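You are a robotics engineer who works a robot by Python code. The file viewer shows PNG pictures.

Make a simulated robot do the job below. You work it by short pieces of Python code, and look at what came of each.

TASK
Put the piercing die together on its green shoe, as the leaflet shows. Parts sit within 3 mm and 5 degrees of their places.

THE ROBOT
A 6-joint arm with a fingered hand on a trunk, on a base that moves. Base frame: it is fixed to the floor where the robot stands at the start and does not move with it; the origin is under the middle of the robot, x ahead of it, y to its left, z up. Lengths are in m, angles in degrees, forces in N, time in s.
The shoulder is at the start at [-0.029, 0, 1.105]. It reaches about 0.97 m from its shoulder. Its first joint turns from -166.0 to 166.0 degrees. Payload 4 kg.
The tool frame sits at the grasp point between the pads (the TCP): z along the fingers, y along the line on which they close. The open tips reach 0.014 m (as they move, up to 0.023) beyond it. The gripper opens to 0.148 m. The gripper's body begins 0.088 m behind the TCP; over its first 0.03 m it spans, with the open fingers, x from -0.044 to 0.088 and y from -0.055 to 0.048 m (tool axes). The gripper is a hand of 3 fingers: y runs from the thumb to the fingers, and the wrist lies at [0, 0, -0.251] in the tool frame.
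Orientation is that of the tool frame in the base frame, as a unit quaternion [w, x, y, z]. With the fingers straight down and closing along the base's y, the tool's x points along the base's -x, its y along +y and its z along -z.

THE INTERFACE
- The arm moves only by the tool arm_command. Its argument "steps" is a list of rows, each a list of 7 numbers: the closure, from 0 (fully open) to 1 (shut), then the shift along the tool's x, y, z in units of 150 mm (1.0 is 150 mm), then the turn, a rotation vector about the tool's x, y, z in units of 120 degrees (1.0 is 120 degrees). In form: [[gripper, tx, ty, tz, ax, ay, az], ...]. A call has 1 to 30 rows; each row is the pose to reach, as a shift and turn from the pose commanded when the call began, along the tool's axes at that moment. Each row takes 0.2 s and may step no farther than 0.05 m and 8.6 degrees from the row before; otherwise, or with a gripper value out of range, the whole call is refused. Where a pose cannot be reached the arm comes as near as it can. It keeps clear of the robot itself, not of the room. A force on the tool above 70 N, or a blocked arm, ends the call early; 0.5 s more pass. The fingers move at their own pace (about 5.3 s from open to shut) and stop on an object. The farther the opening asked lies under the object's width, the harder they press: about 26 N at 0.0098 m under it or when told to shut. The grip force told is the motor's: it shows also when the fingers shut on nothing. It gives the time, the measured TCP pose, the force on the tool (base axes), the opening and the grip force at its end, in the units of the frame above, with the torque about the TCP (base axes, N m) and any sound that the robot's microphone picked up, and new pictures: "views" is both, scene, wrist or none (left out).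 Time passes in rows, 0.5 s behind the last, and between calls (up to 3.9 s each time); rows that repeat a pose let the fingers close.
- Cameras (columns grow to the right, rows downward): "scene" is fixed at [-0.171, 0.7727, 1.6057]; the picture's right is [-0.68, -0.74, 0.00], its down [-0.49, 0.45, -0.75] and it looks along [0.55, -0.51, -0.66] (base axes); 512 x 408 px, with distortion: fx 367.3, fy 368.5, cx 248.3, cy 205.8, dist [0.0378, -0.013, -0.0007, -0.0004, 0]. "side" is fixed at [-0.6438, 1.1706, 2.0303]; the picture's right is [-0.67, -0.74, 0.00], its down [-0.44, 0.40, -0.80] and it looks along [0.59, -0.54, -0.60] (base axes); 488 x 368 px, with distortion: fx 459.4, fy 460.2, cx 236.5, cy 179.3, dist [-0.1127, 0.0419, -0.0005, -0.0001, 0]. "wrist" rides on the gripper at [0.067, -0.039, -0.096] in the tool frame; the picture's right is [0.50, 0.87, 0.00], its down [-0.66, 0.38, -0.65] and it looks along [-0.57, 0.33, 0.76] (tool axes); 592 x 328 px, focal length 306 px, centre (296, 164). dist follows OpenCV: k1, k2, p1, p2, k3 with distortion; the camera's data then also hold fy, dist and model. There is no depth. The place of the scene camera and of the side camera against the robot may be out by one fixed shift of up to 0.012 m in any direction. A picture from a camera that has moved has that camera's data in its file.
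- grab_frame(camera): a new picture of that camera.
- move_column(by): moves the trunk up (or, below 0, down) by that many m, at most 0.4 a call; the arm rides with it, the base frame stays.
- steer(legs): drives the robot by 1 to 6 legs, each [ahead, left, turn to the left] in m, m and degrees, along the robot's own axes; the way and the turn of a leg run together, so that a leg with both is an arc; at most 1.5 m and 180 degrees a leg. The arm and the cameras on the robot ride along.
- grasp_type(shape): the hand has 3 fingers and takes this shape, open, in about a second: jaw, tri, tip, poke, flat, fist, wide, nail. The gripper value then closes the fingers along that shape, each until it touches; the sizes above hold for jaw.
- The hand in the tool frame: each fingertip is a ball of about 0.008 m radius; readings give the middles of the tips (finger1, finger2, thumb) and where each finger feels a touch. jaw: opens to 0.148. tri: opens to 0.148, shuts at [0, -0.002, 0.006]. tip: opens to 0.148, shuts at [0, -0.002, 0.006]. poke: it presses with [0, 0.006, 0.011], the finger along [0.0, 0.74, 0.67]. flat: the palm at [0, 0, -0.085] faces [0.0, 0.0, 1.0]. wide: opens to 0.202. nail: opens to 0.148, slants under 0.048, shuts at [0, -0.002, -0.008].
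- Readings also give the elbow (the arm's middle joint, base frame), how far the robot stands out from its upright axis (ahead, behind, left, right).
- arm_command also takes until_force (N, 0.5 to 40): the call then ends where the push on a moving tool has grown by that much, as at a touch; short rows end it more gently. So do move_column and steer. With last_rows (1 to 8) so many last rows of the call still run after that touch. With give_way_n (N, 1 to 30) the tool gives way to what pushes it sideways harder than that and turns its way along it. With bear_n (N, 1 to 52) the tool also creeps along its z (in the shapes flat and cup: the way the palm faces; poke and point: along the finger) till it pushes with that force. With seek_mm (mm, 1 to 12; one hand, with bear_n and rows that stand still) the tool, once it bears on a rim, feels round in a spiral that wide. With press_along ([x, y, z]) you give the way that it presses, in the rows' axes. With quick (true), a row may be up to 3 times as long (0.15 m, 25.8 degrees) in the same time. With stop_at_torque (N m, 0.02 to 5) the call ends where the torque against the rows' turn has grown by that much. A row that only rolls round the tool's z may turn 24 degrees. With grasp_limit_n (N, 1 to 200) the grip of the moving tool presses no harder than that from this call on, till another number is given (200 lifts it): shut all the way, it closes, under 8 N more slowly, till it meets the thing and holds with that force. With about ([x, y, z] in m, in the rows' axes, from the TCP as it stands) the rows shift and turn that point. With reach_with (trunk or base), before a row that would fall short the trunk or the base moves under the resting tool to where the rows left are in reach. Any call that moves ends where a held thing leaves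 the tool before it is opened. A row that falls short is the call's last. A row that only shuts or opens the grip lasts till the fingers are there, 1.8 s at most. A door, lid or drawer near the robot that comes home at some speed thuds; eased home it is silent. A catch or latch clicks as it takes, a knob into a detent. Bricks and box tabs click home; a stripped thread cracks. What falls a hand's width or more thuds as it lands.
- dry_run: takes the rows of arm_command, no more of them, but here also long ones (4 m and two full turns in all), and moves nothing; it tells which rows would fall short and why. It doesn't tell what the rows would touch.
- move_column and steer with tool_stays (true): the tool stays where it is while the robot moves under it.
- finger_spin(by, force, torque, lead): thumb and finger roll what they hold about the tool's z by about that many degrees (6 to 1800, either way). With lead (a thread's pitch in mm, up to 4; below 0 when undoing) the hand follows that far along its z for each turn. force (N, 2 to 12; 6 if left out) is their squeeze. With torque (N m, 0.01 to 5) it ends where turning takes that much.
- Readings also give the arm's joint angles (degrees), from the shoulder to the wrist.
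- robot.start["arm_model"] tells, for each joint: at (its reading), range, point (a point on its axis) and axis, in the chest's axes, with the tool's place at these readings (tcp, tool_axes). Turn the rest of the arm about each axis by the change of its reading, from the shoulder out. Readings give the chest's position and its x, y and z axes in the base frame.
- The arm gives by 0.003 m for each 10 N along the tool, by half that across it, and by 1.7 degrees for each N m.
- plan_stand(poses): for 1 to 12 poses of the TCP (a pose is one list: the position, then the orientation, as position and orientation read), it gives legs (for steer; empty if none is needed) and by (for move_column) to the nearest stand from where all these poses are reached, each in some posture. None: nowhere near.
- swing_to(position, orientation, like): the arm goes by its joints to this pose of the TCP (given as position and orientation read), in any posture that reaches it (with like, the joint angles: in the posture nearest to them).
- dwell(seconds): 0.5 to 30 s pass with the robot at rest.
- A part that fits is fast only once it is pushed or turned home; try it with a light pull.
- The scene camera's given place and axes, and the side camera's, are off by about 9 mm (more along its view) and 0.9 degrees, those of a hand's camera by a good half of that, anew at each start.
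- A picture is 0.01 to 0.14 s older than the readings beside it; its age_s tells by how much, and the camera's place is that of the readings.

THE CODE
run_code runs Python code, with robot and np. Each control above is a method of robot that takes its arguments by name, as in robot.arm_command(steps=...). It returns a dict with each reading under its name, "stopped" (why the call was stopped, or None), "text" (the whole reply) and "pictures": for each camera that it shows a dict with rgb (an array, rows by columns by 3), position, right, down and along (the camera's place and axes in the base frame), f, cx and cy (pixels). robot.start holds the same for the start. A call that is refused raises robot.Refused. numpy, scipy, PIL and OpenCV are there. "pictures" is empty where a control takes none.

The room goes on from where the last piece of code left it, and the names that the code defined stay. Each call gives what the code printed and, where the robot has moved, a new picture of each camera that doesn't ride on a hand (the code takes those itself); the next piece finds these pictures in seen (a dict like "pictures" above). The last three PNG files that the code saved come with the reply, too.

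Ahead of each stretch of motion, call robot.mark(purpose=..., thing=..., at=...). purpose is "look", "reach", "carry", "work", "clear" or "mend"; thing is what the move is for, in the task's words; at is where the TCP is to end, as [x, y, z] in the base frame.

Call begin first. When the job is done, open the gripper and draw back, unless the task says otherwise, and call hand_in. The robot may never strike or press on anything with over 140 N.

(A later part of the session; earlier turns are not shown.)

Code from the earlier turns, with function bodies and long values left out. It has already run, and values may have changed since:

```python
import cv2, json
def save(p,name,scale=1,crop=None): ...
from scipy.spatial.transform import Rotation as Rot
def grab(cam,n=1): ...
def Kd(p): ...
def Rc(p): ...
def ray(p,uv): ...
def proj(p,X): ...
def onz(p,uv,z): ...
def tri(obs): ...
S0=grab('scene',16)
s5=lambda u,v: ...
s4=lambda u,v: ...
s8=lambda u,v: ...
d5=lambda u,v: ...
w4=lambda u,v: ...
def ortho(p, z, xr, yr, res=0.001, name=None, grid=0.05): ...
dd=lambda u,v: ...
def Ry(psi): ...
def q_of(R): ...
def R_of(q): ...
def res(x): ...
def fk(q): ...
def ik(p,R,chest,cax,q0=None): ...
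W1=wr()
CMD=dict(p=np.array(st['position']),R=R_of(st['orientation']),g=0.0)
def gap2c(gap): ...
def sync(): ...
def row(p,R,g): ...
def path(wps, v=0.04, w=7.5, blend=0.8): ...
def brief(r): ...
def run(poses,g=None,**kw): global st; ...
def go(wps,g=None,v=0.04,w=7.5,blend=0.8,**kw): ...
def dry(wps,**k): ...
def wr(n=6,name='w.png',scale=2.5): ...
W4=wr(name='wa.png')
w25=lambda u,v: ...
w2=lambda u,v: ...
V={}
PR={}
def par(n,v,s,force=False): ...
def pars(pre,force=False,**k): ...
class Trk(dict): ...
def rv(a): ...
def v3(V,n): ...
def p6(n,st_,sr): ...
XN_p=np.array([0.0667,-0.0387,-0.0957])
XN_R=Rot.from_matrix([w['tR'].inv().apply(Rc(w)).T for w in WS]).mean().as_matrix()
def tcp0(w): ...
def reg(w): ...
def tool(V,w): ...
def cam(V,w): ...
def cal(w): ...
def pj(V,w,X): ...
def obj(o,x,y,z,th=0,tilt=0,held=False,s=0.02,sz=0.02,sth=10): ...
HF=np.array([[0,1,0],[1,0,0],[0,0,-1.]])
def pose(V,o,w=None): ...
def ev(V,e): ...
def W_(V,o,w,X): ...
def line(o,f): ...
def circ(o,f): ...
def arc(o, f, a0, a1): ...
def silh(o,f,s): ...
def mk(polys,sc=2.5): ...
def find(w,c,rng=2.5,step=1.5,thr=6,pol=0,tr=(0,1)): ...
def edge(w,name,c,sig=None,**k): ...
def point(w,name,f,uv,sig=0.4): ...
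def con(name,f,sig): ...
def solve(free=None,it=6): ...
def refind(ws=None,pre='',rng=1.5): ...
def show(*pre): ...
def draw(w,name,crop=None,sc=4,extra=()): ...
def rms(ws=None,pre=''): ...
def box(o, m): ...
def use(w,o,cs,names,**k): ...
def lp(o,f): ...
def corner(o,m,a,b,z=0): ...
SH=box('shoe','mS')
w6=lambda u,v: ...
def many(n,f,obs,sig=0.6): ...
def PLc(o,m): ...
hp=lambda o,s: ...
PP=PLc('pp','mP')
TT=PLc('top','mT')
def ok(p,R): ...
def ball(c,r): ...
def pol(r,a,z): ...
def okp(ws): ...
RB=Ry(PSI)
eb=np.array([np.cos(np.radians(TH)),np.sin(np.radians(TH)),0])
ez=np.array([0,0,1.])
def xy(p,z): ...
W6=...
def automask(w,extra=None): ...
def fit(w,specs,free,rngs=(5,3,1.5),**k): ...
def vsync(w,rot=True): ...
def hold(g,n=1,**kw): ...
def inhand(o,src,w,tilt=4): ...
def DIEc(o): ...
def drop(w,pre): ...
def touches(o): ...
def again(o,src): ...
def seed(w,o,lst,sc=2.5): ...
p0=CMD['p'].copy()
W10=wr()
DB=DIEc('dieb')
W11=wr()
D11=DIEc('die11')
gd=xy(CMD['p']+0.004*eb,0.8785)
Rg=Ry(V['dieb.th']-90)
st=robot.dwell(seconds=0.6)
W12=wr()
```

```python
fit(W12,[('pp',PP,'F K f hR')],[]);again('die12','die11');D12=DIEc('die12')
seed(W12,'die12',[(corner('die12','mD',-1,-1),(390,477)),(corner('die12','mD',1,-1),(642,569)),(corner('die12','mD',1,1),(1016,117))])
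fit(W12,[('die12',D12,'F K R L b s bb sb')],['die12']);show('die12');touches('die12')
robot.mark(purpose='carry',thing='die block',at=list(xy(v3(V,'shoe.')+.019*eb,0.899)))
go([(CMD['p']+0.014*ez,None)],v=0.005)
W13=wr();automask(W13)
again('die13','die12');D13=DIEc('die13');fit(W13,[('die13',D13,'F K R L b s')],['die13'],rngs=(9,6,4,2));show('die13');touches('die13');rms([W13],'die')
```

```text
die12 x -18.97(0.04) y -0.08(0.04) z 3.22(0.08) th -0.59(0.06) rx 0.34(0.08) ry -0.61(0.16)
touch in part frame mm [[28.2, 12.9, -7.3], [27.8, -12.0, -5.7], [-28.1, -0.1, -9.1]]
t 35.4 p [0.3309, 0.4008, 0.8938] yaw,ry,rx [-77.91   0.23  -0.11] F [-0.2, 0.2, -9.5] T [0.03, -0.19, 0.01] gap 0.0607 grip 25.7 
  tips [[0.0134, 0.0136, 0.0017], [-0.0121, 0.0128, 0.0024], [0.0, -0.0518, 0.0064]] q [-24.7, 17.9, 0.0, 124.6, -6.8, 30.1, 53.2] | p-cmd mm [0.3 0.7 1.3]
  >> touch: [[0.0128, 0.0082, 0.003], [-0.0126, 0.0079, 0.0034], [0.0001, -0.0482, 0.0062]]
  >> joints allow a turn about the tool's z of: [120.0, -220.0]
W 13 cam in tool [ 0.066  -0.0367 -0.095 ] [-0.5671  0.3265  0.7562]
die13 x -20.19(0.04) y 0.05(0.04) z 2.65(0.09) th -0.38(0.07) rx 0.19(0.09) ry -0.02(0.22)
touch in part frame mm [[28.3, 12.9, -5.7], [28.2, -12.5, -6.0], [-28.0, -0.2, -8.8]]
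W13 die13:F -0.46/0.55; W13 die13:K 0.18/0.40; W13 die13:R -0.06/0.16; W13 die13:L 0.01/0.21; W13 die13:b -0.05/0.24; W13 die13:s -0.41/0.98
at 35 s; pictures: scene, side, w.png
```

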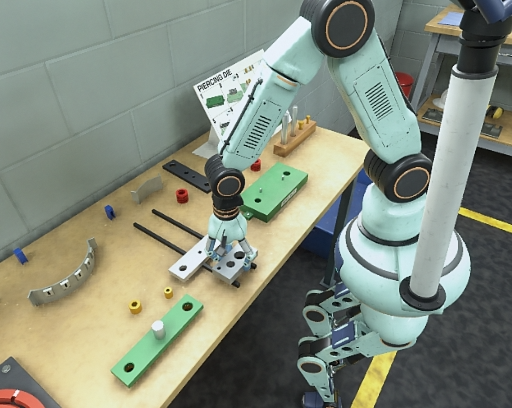

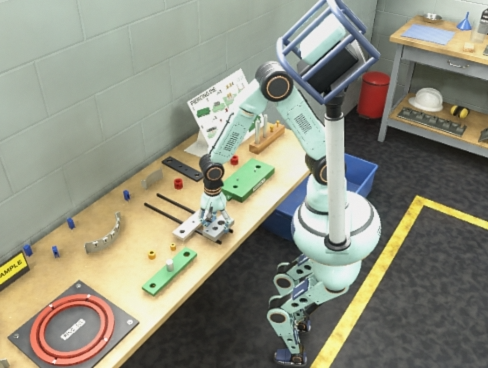

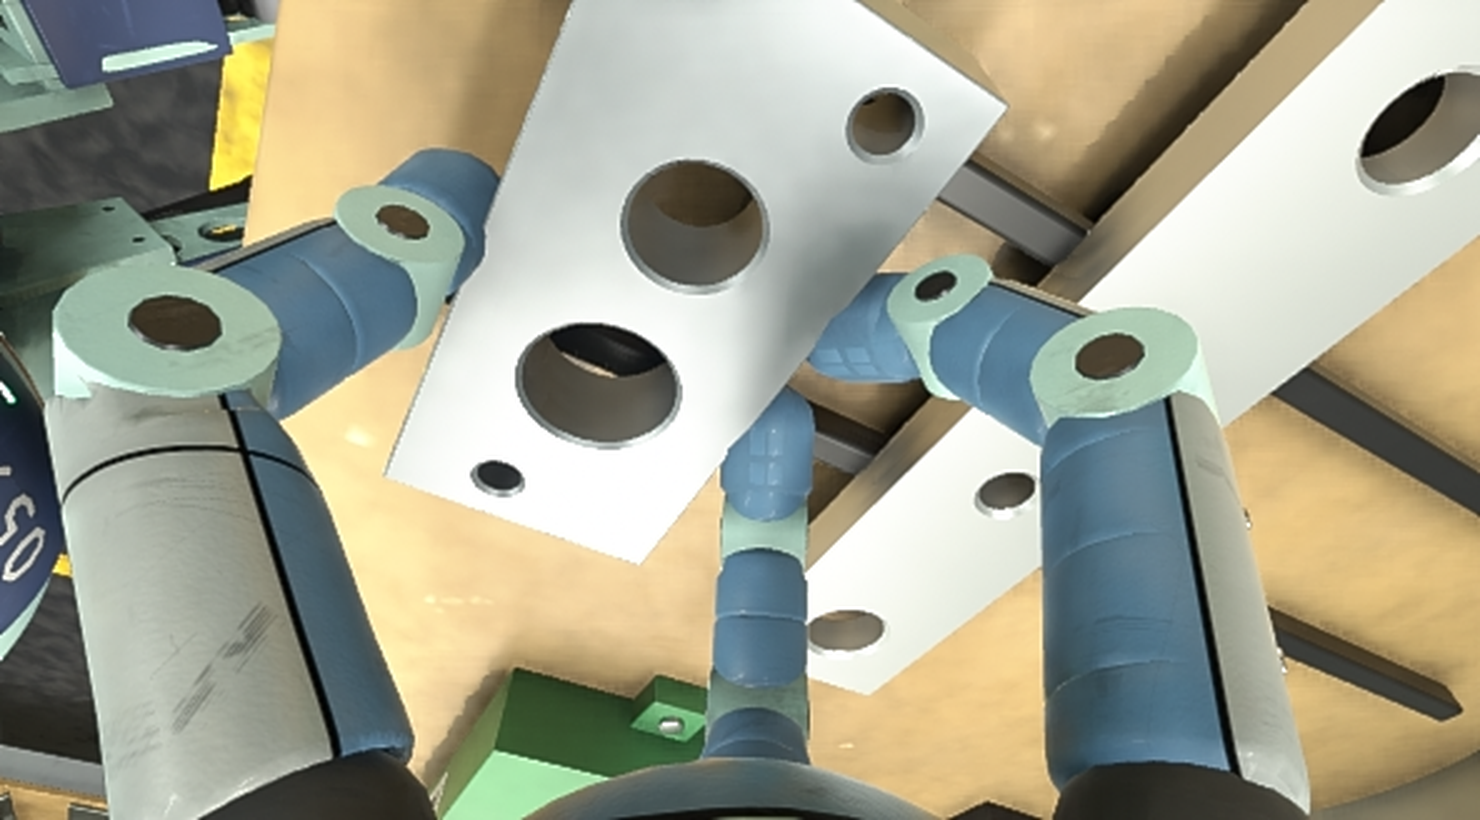

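```python
def target(o,P,th,level=True,Rk=None):
    p,R=pose(V,o)
    Hm=rv([0,0,np.radians(th)])@R.T if Rk is None else Rk.as_matrix()@HF
    return np.array(P)-Hm@p,Rot.from_matrix(Hm@HF.T)
def shoeP(x,y,z): return W_(V,'shoe',None,np.array([x,y,z]))[0]
def inshoe(X): p,R=pose(V,'shoe');return np.round((np.array(X)-p)@R*1e3,2)
p1,R1=target('die13',shoeP(0,0,.022+.022),V['shoe.th'])
wp=[(xy(CMD['p']+.1*(p1-CMD['p']),.925),None),(xy(CMD['p']+.9*(p1-CMD['p']),.932),R1),(p1,R1)]
print(okp([(a,R1) for a,b in wp]))
go(wp,v=0.028,blend=1.0)
W14=wr();automask(W14)
again('die14','die13');D14=DIEc('die14');fit(W14,[('die14',D14,'F K R L b s')],['die14'],rngs=(9,6,4,2));show('die14');touches('die14');rms([W14],'die')
```

```text
every row is in reach
t 38.9 p [0.4915, 0.1095, 0.9202] yaw,ry,rx [-76.83   0.36  -0.45] F [0.0, -0.1, -9.4] T [0.02, -0.2, 0.0] gap 0.0594 grip 25.7 
  tips [[0.0127, 0.0115, 0.0029], [-0.0125, 0.0122, 0.0027], [0.0006, -0.0531, 0.0052]] q [27.5, 11.2, 0.0, 129.5, 6.6, 32.1, -11.1] | p-cmd mm [-0.2  0.4 -1.3]
  >> touch: [[0.0127, 0.0071, 0.0032], [-0.0119, 0.0071, 0.0023], [0.0003, -0.0488, 0.005]]
  >> joints allow a turn about the tool's z of: [180.0, -160.0]
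W 14 cam in tool [ 0.068  -0.0375 -0.0963] [-0.5673  0.3293  0.7548]
die14 x -20.79(0.04) y 0.21(0.04) z 2.32(0.09) th 0.01(0.06) rx 0.19(0.09) ry 0.66(0.22)
touch in part frame mm [[27.9, 12.5, -5.2], [27.9, -12.1, -4.3], [-27.9, 0.1, -7.6]]
W14 die14:F -0.34/0.49; W14 die14:K 0.20/0.45; W14 die14:R 0.01/0.12; W14 die14:L 0.01/0.15; W14 die14:b -0.09/0.43; W14 die14:s -0.27/0.78
at 39 s; pictures: scene, side, w.png
```

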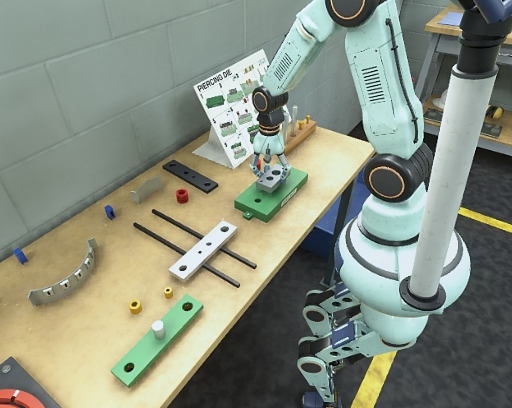

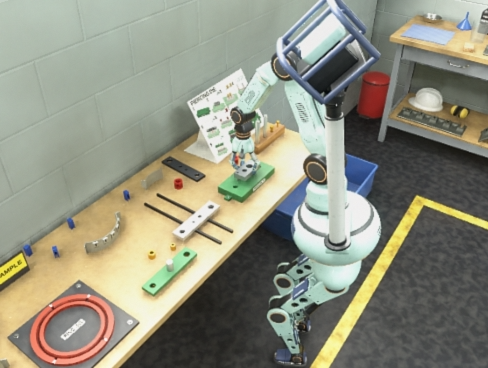

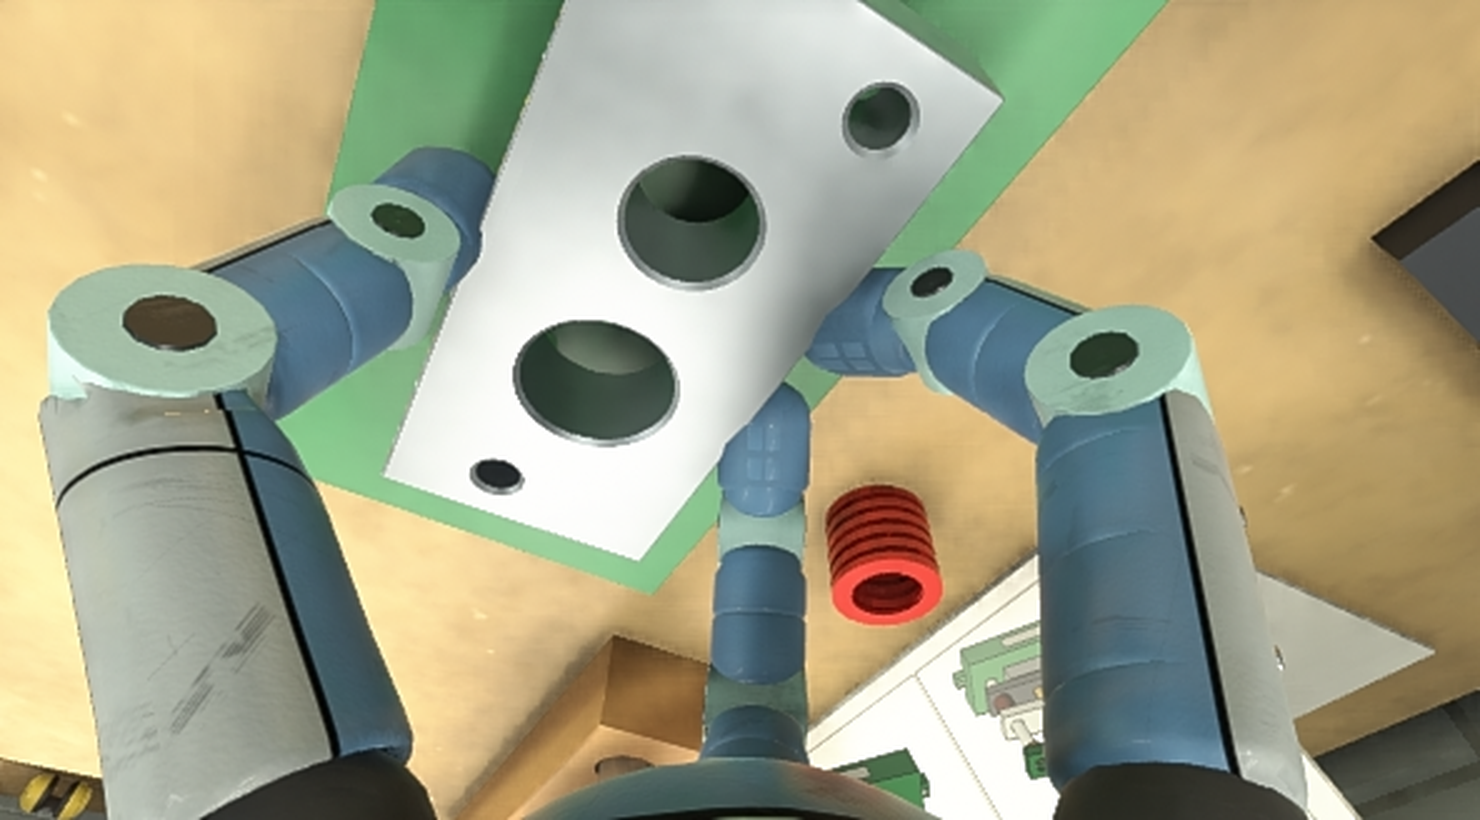

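```python
def hullmask(w,X,d=5):
    m=np.zeros(w['rgb'].shape[:2],np.uint8);uv=np.clip(pj(V,w,X),-3000,3000)
    cv2.fillConvexPoly(m,cv2.convexHull(np.round(uv-.5).astype(np.int32)),1);return cv2.dilate(m,np.ones((d,d),np.uint8))
def boxpts(o,m,w): return np.vstack([corner(o,m,a,b,z)(V,w) for a in(-1,1) for b in (-1,1) for z in (0,1)])
_find=find
def find(w,c,occ=None,**k):
    m=w.get('mask')
    if occ is not None: w['mask']=occ if m is None else (m|occ)
    try: return _find(w,c,**k)
    finally: w['mask']=m
def RING(o,m):
    return dict(o=circ(o,lambda V:(0,0,0,V[m+'.r'])),of=arc(o,lambda V:(0,0,0,V[m+'.r']),95,265),on=arc(o,lambda V:(0,0,0,V[m+'.r']),-80,80),i=circ(o,lambda V:(0,0,0,V[m+'.ri'])),
      s1=silh(o,lambda V:(0,0,0,-V[m+'.h'],V[m+'.r']),1),s2=silh(o,lambda V:(0,0,0,-V[m+'.h'],V[m+'.r']),-1),bt=arc(o,lambda V:(0,0,-V[m+'.h'],V[m+'.r']),-75,75))
def robj(o,*a,**k): obj(o,*a,sth=0,**k)
pars('mSp',r=(.0175,.003),ri=(.0115,.002),h=(.03,.003));robj('sp1',*v3(V,'spring1.'));SP1=RING('sp1','mSp')
for r in (3,1.5):
    for w in (W1,W4): use(w,'sp1',SP1,'of i s1 s2 bt',rng=r)
    solve(['sp1.','mSp.'])
oc=hullmask(W14,boxpts('die14','mD',W14))
fit(W14,[('shoe',SH,'F K R'),('sp1',SP1,'of i s1 s2 bt')],[],occ=oc)
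use(W14,'die14',D14,'dR dL bb sb',rng=1.5)
solve(it=4);show('he','shoe','mS','sp1','mSp','W14','die14');rms([W14])
for n in 'RL': print(n,inshoe(W_(V,'die14',W14,np.array([V['mS.d%sx'%n],V['mS.d%sy'%n],-.022]))),V['mS.d%sx'%n],V['mS.d%sy'%n])
draw(W14,'w.png',(100,0,500,290),3.6,[SH['dR'],SH['dL']]);draw(W4,'wa.png',(255,50,385,190),9);draw(W6,'wb.png',(175,0,395,195),6)
```

```text
he tx 4.63(0.63) rx -0.10(0.05) ty -2.82(0.44) ry -0.22(0.04) tz -11.37(0.38) rz 0.17(0.07)
shoe x 472.34(0.40) y 104.65(0.43) z 880.39(0.40) th 12.65(0.08)
mS w 119.60(0.16) l 249.37(0.31) h 30.51(0.45) p 84.94(0.11) rR 11.07(0.09) rL 8.99(0.08) dRx -8.41(0.06) dRy -46.47(0.10) dLx 14.58(0.05) dLy 47.25(0.09) dh 14.76(0.19) dr 3.02(0.07)
sp1 x 612.33(0.45) y 49.50(0.42) z 880.86(0.45)
mSp r 17.63(0.05) ri 11.34(0.09) h 31.74(0.16)
W14 tx 0.33(0.32) rx -0.00(0.07) ty -0.83(0.39) ry -0.04(0.06) tz 0.69(0.26) rz -0.00(0.06)
die14 x -20.66(0.37) y -0.14(0.58) z 2.44(0.33) th 0.03(0.09) rx 0.31(0.09) ry 0.50(0.16)
W14 die14:F -0.14/0.38; W14 die14:K 0.21/0.39; W14 die14:R 0.03/0.15; W14 die14:L -0.01/0.15; W14 die14:b -0.02/0.41; W14 die14:s -0.02/0.70; W14 shoe:F 0.01/0.20; W14 shoe:K 0.01/0.11; W14 shoe:R 0.02/0.14; W14 sp1:of 0.01/0.11; W14 sp1:i -0.05/0.16; W14 sp1:s1 0.01/0.41; W14 sp1:s2 -0.03/0.22; W14 sp1:bt -0.13/0.19; W14 die14:dR 0.43/0.53; W14 die14:dL -0.16/0.52; W14 die14:bb -0.36/0.36; W14 die14:sb 0.01/0.12
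R [[ -8.27 -46.67  21.69]] -0.00840714688030672 -0.046471952888282014
L [[13.74 47.29 21.16]] 0.014580990227833998 0.04725427341308512
at 39 s; pictures: w.png, wa.png, wb.png
```

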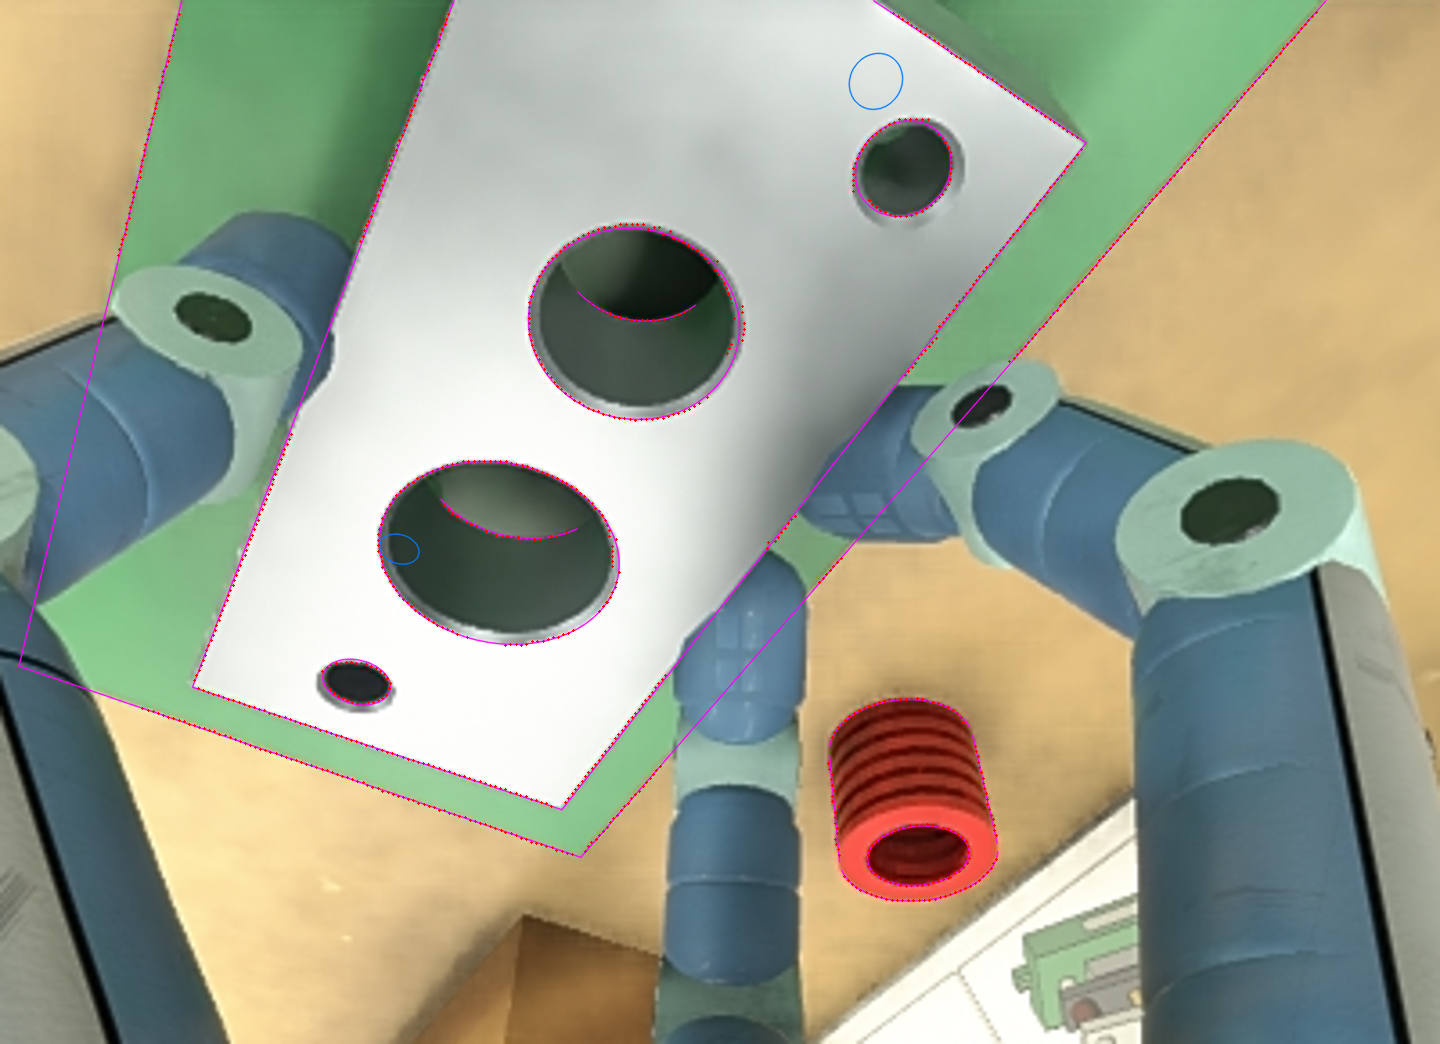

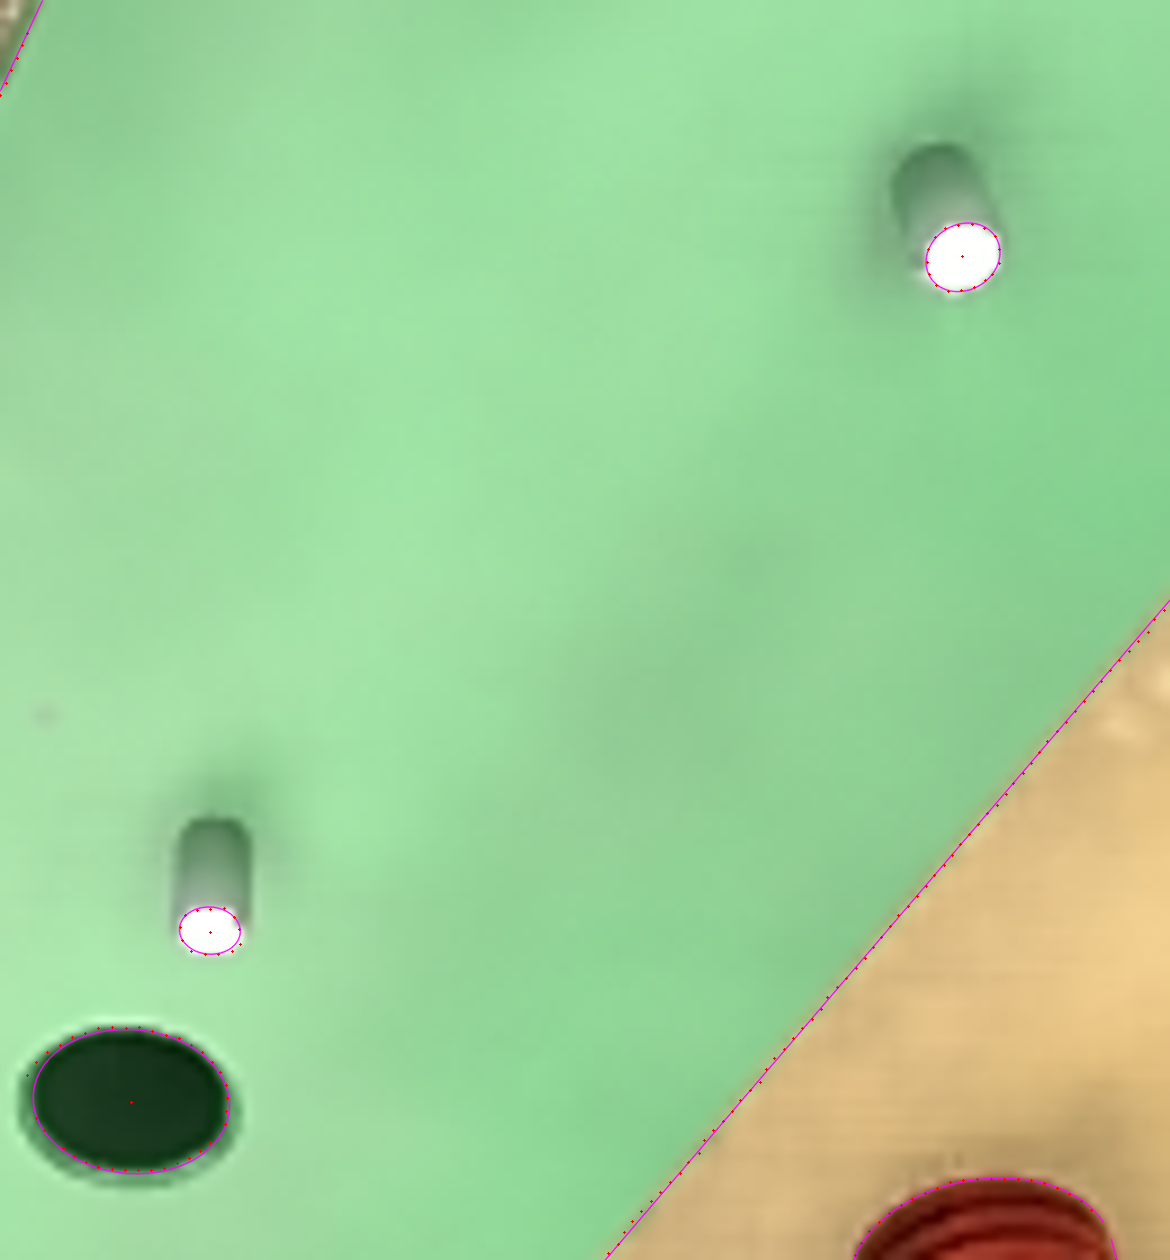

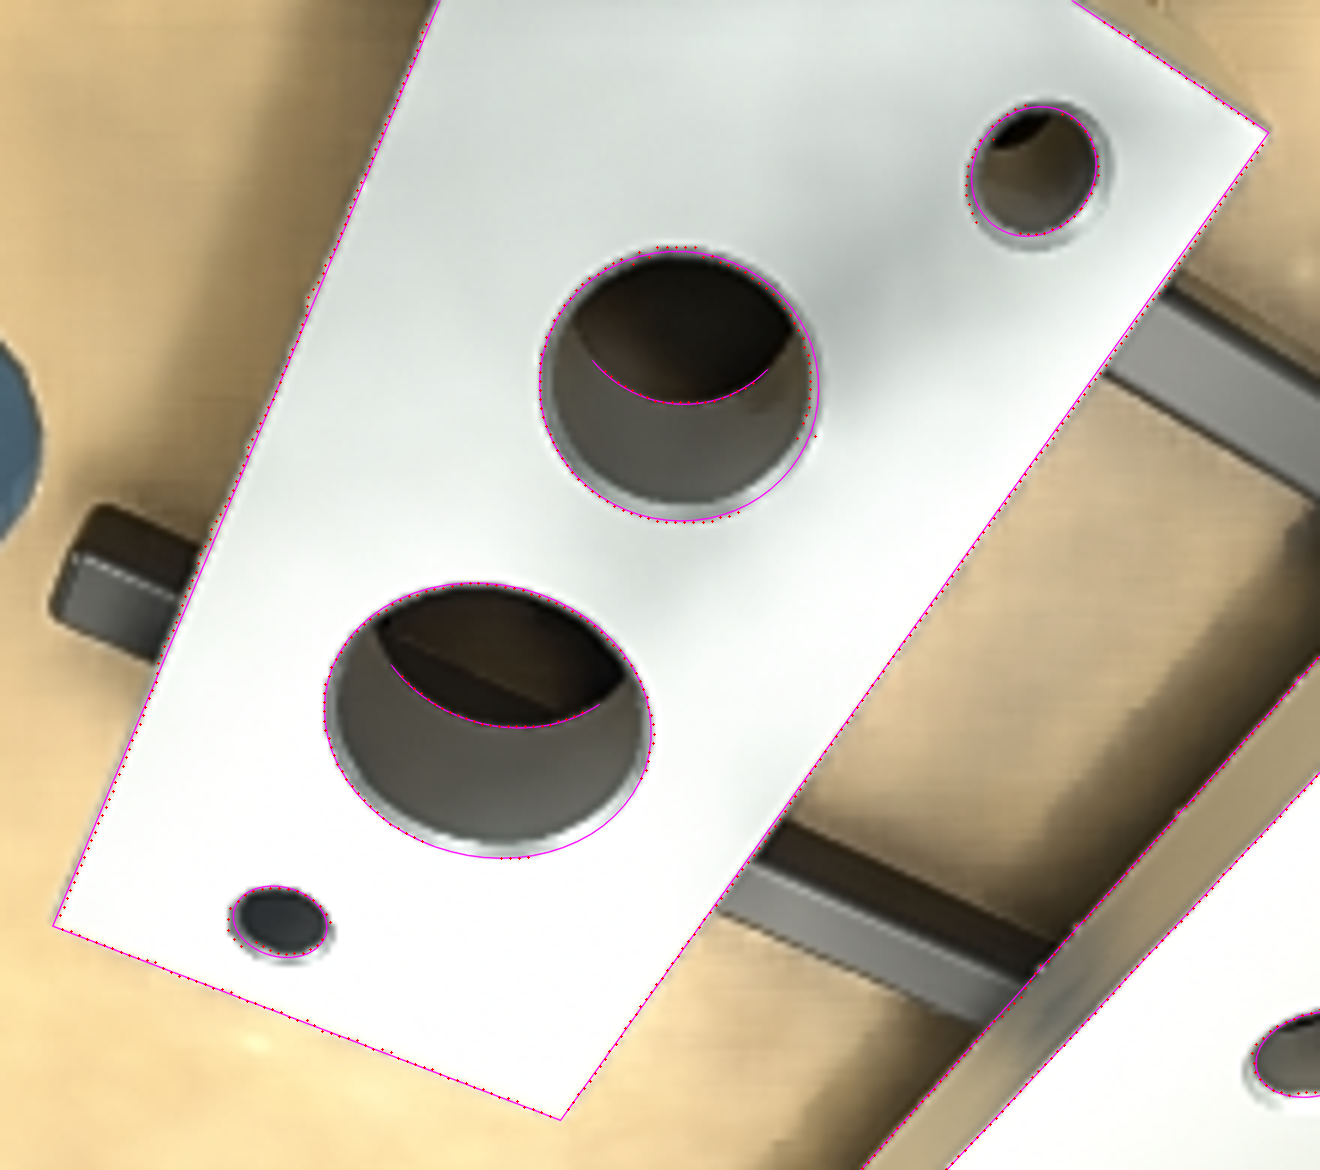

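```python
vsync(W14)
p1,R1=target('die14',shoeP(0,0,.022+.018),V['shoe.th']);p2,_=target('die14',shoeP(0,0,.022-.002),V['shoe.th']);print('seat z',p2[2]+.002)
go([(p1,R1),(p2,R1)],v=0.004,blend=.4,until_force=6)
W15=wr();automask(W15)
```

```text
vsync mm [ 0.7  0.3 -0.3] deg [-0.3  0.3  0.2]
seat z 0.9001287343001404
t 40.6 p [0.4921, 0.1084, 0.9004] yaw,ry,rx [-77.25  -0.5   -0.11] F [-0.9, -0.2, -4.1] T [0.07, -0.21, 0.02] gap 0.0598 grip 26.1 
  tips [[0.0127, 0.0115, 0.0029], [-0.0121, 0.012, 0.0019], [0.0006, -0.0531, 0.0052]] q [27.5, 14.0, 0.0, 130.5, 8.2, 27.7, -12.2] | p-cmd mm [-0.4 -0.9  2.3]
  >> touch: [[0.0129, 0.0074, 0.0044], [-0.0119, 0.007, 0.0038], [-0.0004, -0.0496, 0.0047]]
  >> joints allow a turn about the tool's z of: [180.0, -160.0]
W 15 cam in tool [ 0.0674 -0.0363 -0.0963] [-0.5668  0.3273  0.7561]
at 41 s; pictures: scene, side, w.png
```

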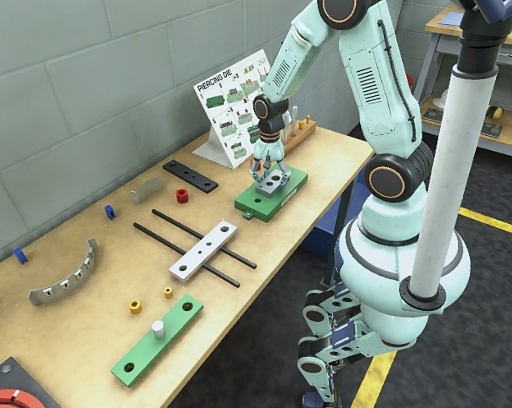

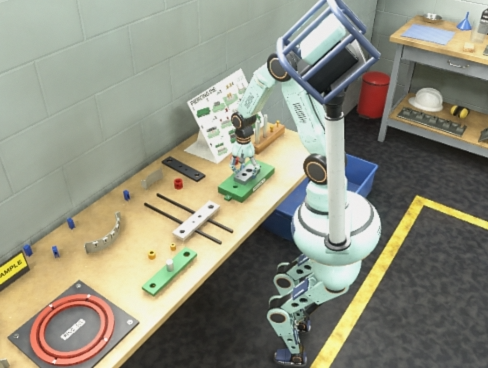

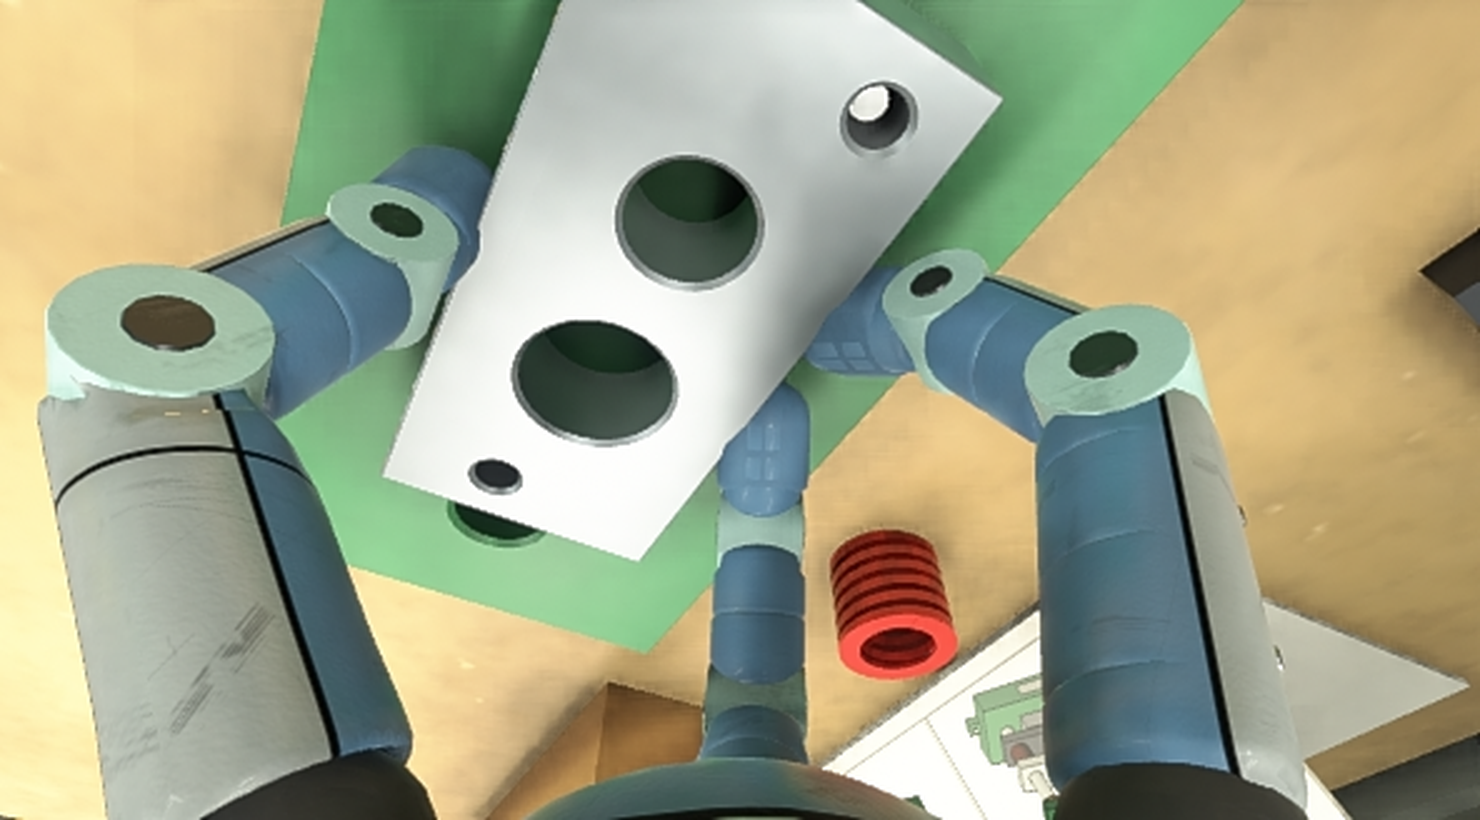

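```python
def toolray(uv):
    c=XN_p+v3(V,'he.t');d=rv(v3(V,'he.r'))@XN_R@np.array([(uv[0]-296)/305.9,(uv[1]-164)/305.9,1]);return c,d
for n,uv,off in (('open mid',(195,322),.0115),('r62 mid',(152,322),.0115),('r53 mid',(168,322),.0115),('r15 mid',(376,352),.0115),('open dist',(221,138),.0095),('r53 dist',(396,219),.0095),('r15 dist',(549,281),.0095)):
    c,d=toolray(w25(*uv));print(n,c+d*(off-c[0])/d[0])
ZT=V['shoe.z']-0.030
pars('mBb',r=(.013,.001),ri=(.006,.002),h=(.022,.001));pars('mBs',r=(.0093,.001),ri=(.004,.002),h=(.022,.001))
Sc=cal(S0);robj('bb',*onz(Sc,s4(178,537),ZT+.022),sz=.0007);robj('bs',*onz(Sc,s4(311,481),ZT+.022),sz=.0007);BB=RING('bb','mBb');BS=RING('bs','mBs');show('bb','bs')
c=v3(V,'top.');v=ray(Sc,s4(271,622));t=((c-Sc['position'])[:2]@v[:2])/(v[:2]@v[:2]);print('shank top',Sc['position']+t*v)
draw(S0,'s.png',(110,270,210,370),10,[BB['o'],BB['bt'],BS['o'],BS['bt']])
```

```text
open mid [ 0.0115 -0.0651 -0.0487]
r62 mid [ 0.0115 -0.0677 -0.0505]
r53 mid [ 0.0115 -0.0667 -0.0499]
r15 mid [ 0.0115 -0.0506 -0.0436]
open dist [ 0.0095 -0.0777 -0.0167]
r53 dist [ 0.0095 -0.0569 -0.0171]
r15 dist [ 0.0095 -0.0366 -0.0156]
bb x 380.80(0.00) y 643.26(0.00) z 872.39(0.00)
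bs x 362.60(0.00) y 565.95(0.00) z 872.39(0.00)
shank top [0.2757 0.6393 0.9079]
at 41 s; pictures: s.png
```

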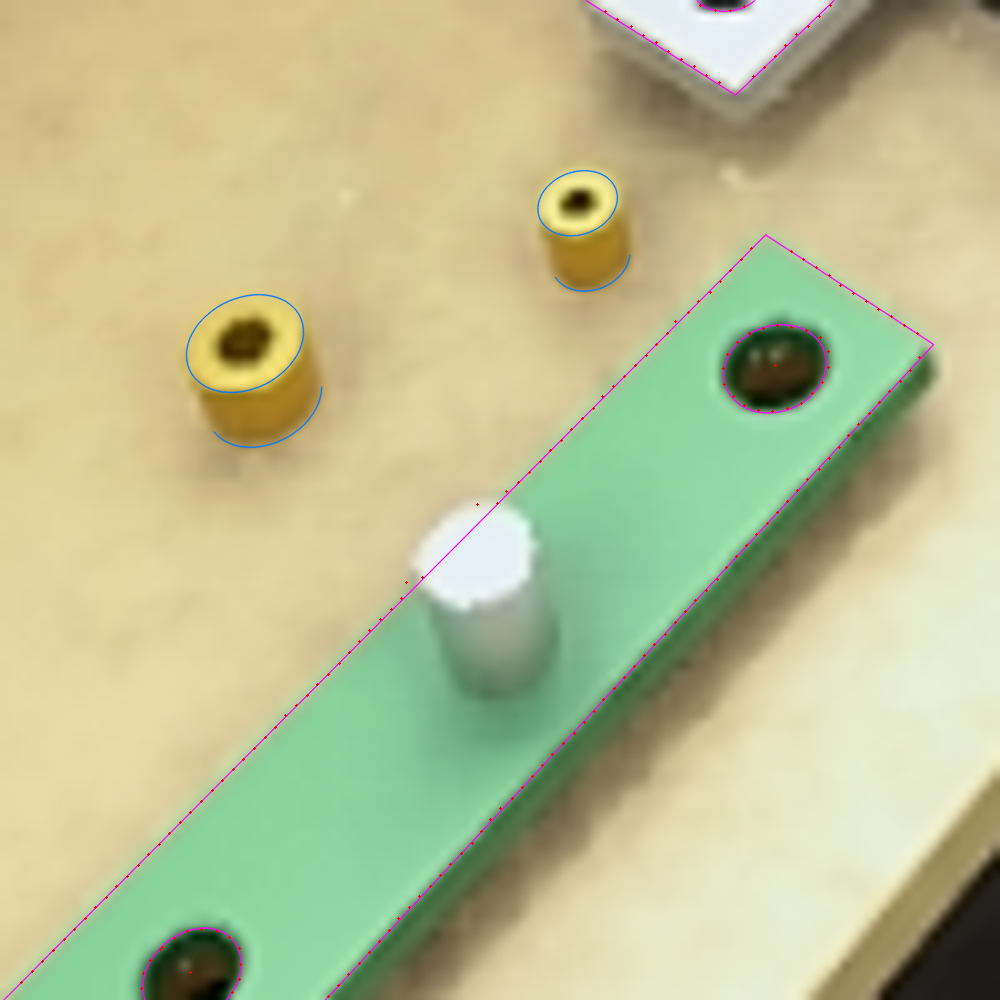

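```python
fit(W15,[('shoe',SH,'F K R'),('sp1',SP1,'of i s1 s2 bt')],[],occ=hullmask(W15,boxpts('die14','mD',W15)))
robot.mark(purpose='clear',thing='die block',at=list(xy(CMD['p'],.94)))
hold(gap2c(0.102))
W16=wr(name='wa.png');automask(W16)
obj('dieS',*shoeP(0,0,.022),V['shoe.th'],tilt=2,s=.002,sz=.002,sth=2);DS=DIEc('dieS')
fit(W16,[('shoe',SH,'F K R'),('sp1',SP1,'of i s1 s2 bt')],[],occ=hullmask(W16,boxpts('dieS','mD',W16)));fit(W16,[('dieS',DS,'F K R L b s dR dL')],['dieS']);show('dieS');print(inshoe(v3(V,'dieS.')));vsync(W16)
if abs(inshoe(v3(V,'dieS.'))[2]-22)<1.2:
    pb=v3(V,'bb.');p0=CMD['p'].copy()
    robot.mark(purpose='reach',thing='large die button',at=list(xy(pb,.873)))
    wp=[(xy(p0,.95),RB),(xy(pb+.12*(p0-pb),.945),RB),(xy(pb,.912),RB)];print(okp(wp))
    ps=path(wp,v=.04,blend=.7);run(ps,[CMD['g']]*3+[gap2c(.054)]*(len(ps)-3))
    W17=wr();automask(W17)
```

```text
t 42.4 p [0.4922, 0.1084, 0.9006] yaw,ry,rx [-77.34  -0.43  -0.2 ] F [0.2, 0.5, 0.7] T [-0.01, 0.03, 0.03] gap 0.1051 grip 0.0 
  tips [[0.0513, 0.03, 0.0062], [-0.051, 0.0303, 0.0064], [0.0005, -0.0617, 0.0062]] q [27.5, 14.0, 0.0, 130.5, 8.1, 27.8, -12.2] | p-cmd mm [-0.3 -0.9  2.5]
  >> mean force: [-0.03, 0.2, -1.4]
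  >> joints allow a turn about the tool's z of: [180.0, -160.0]
W 16 cam in tool [ 0.0672 -0.0364 -0.0963] [-0.5655  0.3285  0.7566]
dieS x 472.38(0.08) y 104.81(0.21) z 902.63(0.11) th 12.76(0.07) rx 0.37(0.10) ry -0.05(0.21)
[ 0.08  0.15 22.24]
vsync mm [0.4 0.2 2.2] deg [0.1  0.19 0.1 ]
every row is in reach
t 46.2 p [0.3803, 0.6429, 0.9112] yaw,ry,rx [-77.25  -0.23   0.11] F [-0.2, -0.4, 0.5] T [0.0, -0.01, -0.01] gap 0.0541 grip 0.0 
  tips [[0.0302, 0.0171, 0.0065], [-0.0306, 0.0175, 0.0062], [0.0004, -0.0349, 0.006]] q [-32.3, 45.4, 0.0, 67.5, -5.5, 59.9, 57.0] | p-cmd mm [-0.5 -0.4 -0.8]
  >> joints allow a turn about the tool's z of: [110.0, -230.0]
W 17 cam in tool [ 0.0686 -0.0364 -0.0946] [-0.5665  0.3247  0.7574]
at 46 s; pictures: scene, side, wa.png, w.png
```

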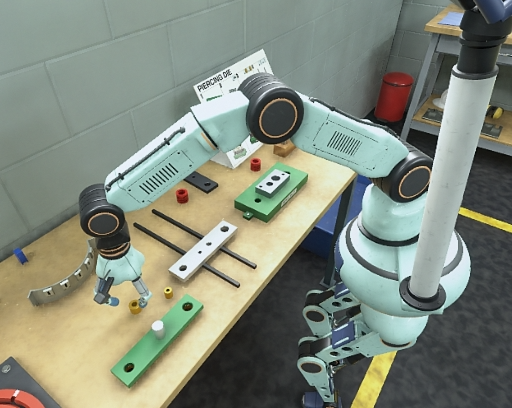

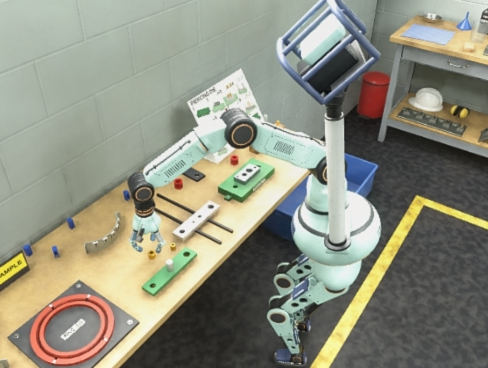

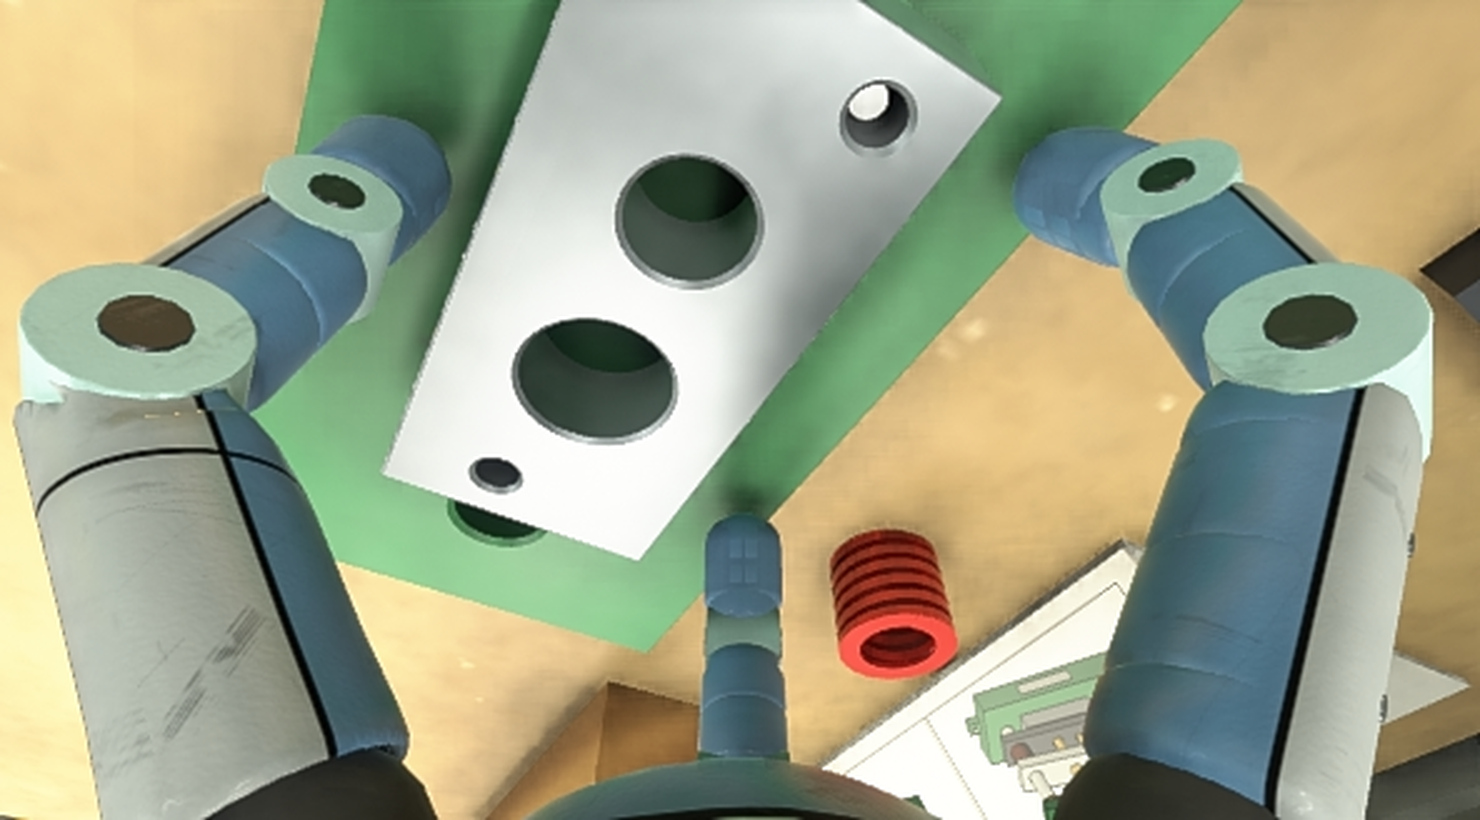

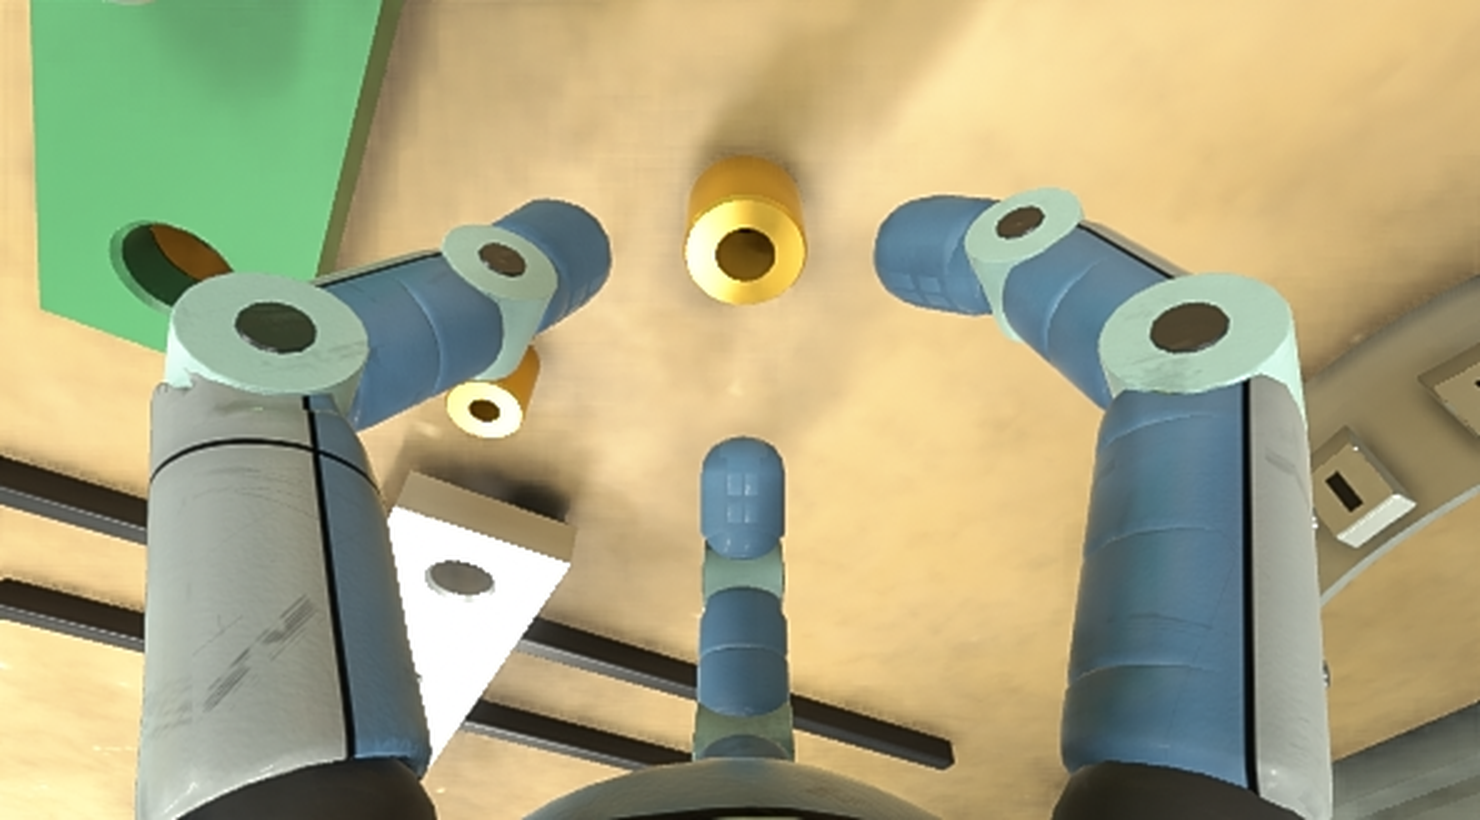

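```python
automask(W17,[[(150,385),(170,290),(330,290),(365,430),(400,520),(432,760),(432,820),(130,820)]])
con('bb_tab',lambda V:V['bb.z']-V['mBb.h']-V['shoe.z']+.030,.0003);con('bs_tab',lambda V:V['bs.z']-V['mBs.h']-V['shoe.z']+.030,.0003)
PR['top.z']=(.872,.01)
fit(W17,[('pp',PP,'K L'),('bb',BB,'o s1 s2 bt'),('bs',BS,'of'),('top',TT,'F R K k')],['bb','bs','top','mBb','mT'],rngs=(5,4,2,1.5))
use(S0,'bb',BB,'bt s1 s2',rng=1.5);use(S0,'bs',BS,'bt s1 s2',rng=1.5)
solve(['bb.','bs.','top.','mT.','mBb.','mBs.','W17.'])
show('bb','mBb','bs','mBs','top','mT','W17');rms([W17]);draw(W17,'w.png',(0,0,350,260),4)
```

```text
bb x 381.23(0.23) y 643.77(0.28) z 872.53(0.33)
mBb r 12.72(0.06) ri 6.00(0.00) h 22.19(0.26)
bs x 363.07(0.21) y 566.68(0.46) z 872.24(0.51)
mBs r 9.22(0.21) ri 4.00(0.00) h 21.88(0.52)
top x 274.97(0.18) y 639.87(0.15) z 873.21(0.33) th 12.69(0.09)
mT w 52.02(0.13) l 219.98(0.34) h 14.04(0.31) hR 11.63(0.27) hL 9.46(0.22) b 6.50(0.00) s 4.50(0.00)
W17 tx -0.38(0.23) rx -0.02(0.07) ty -0.63(0.36) ry -0.00(0.08) tz -0.11(0.33) rz 0.01(0.06)
W17 pp:K 0.01/0.11; W17 pp:L -0.03/0.12; W17 bb:o 0.18/0.26; W17 bb:s1 0.40/0.71; W17 bb:s2 -0.43/0.78; W17 bb:bt -0.12/0.24; W17 bs:of 0.01/0.11; W17 top:F -0.00/0.17; W17 top:K 0.00/0.12; W17 top:k -0.00/0.17
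at 46 s; pictures: w.png
```

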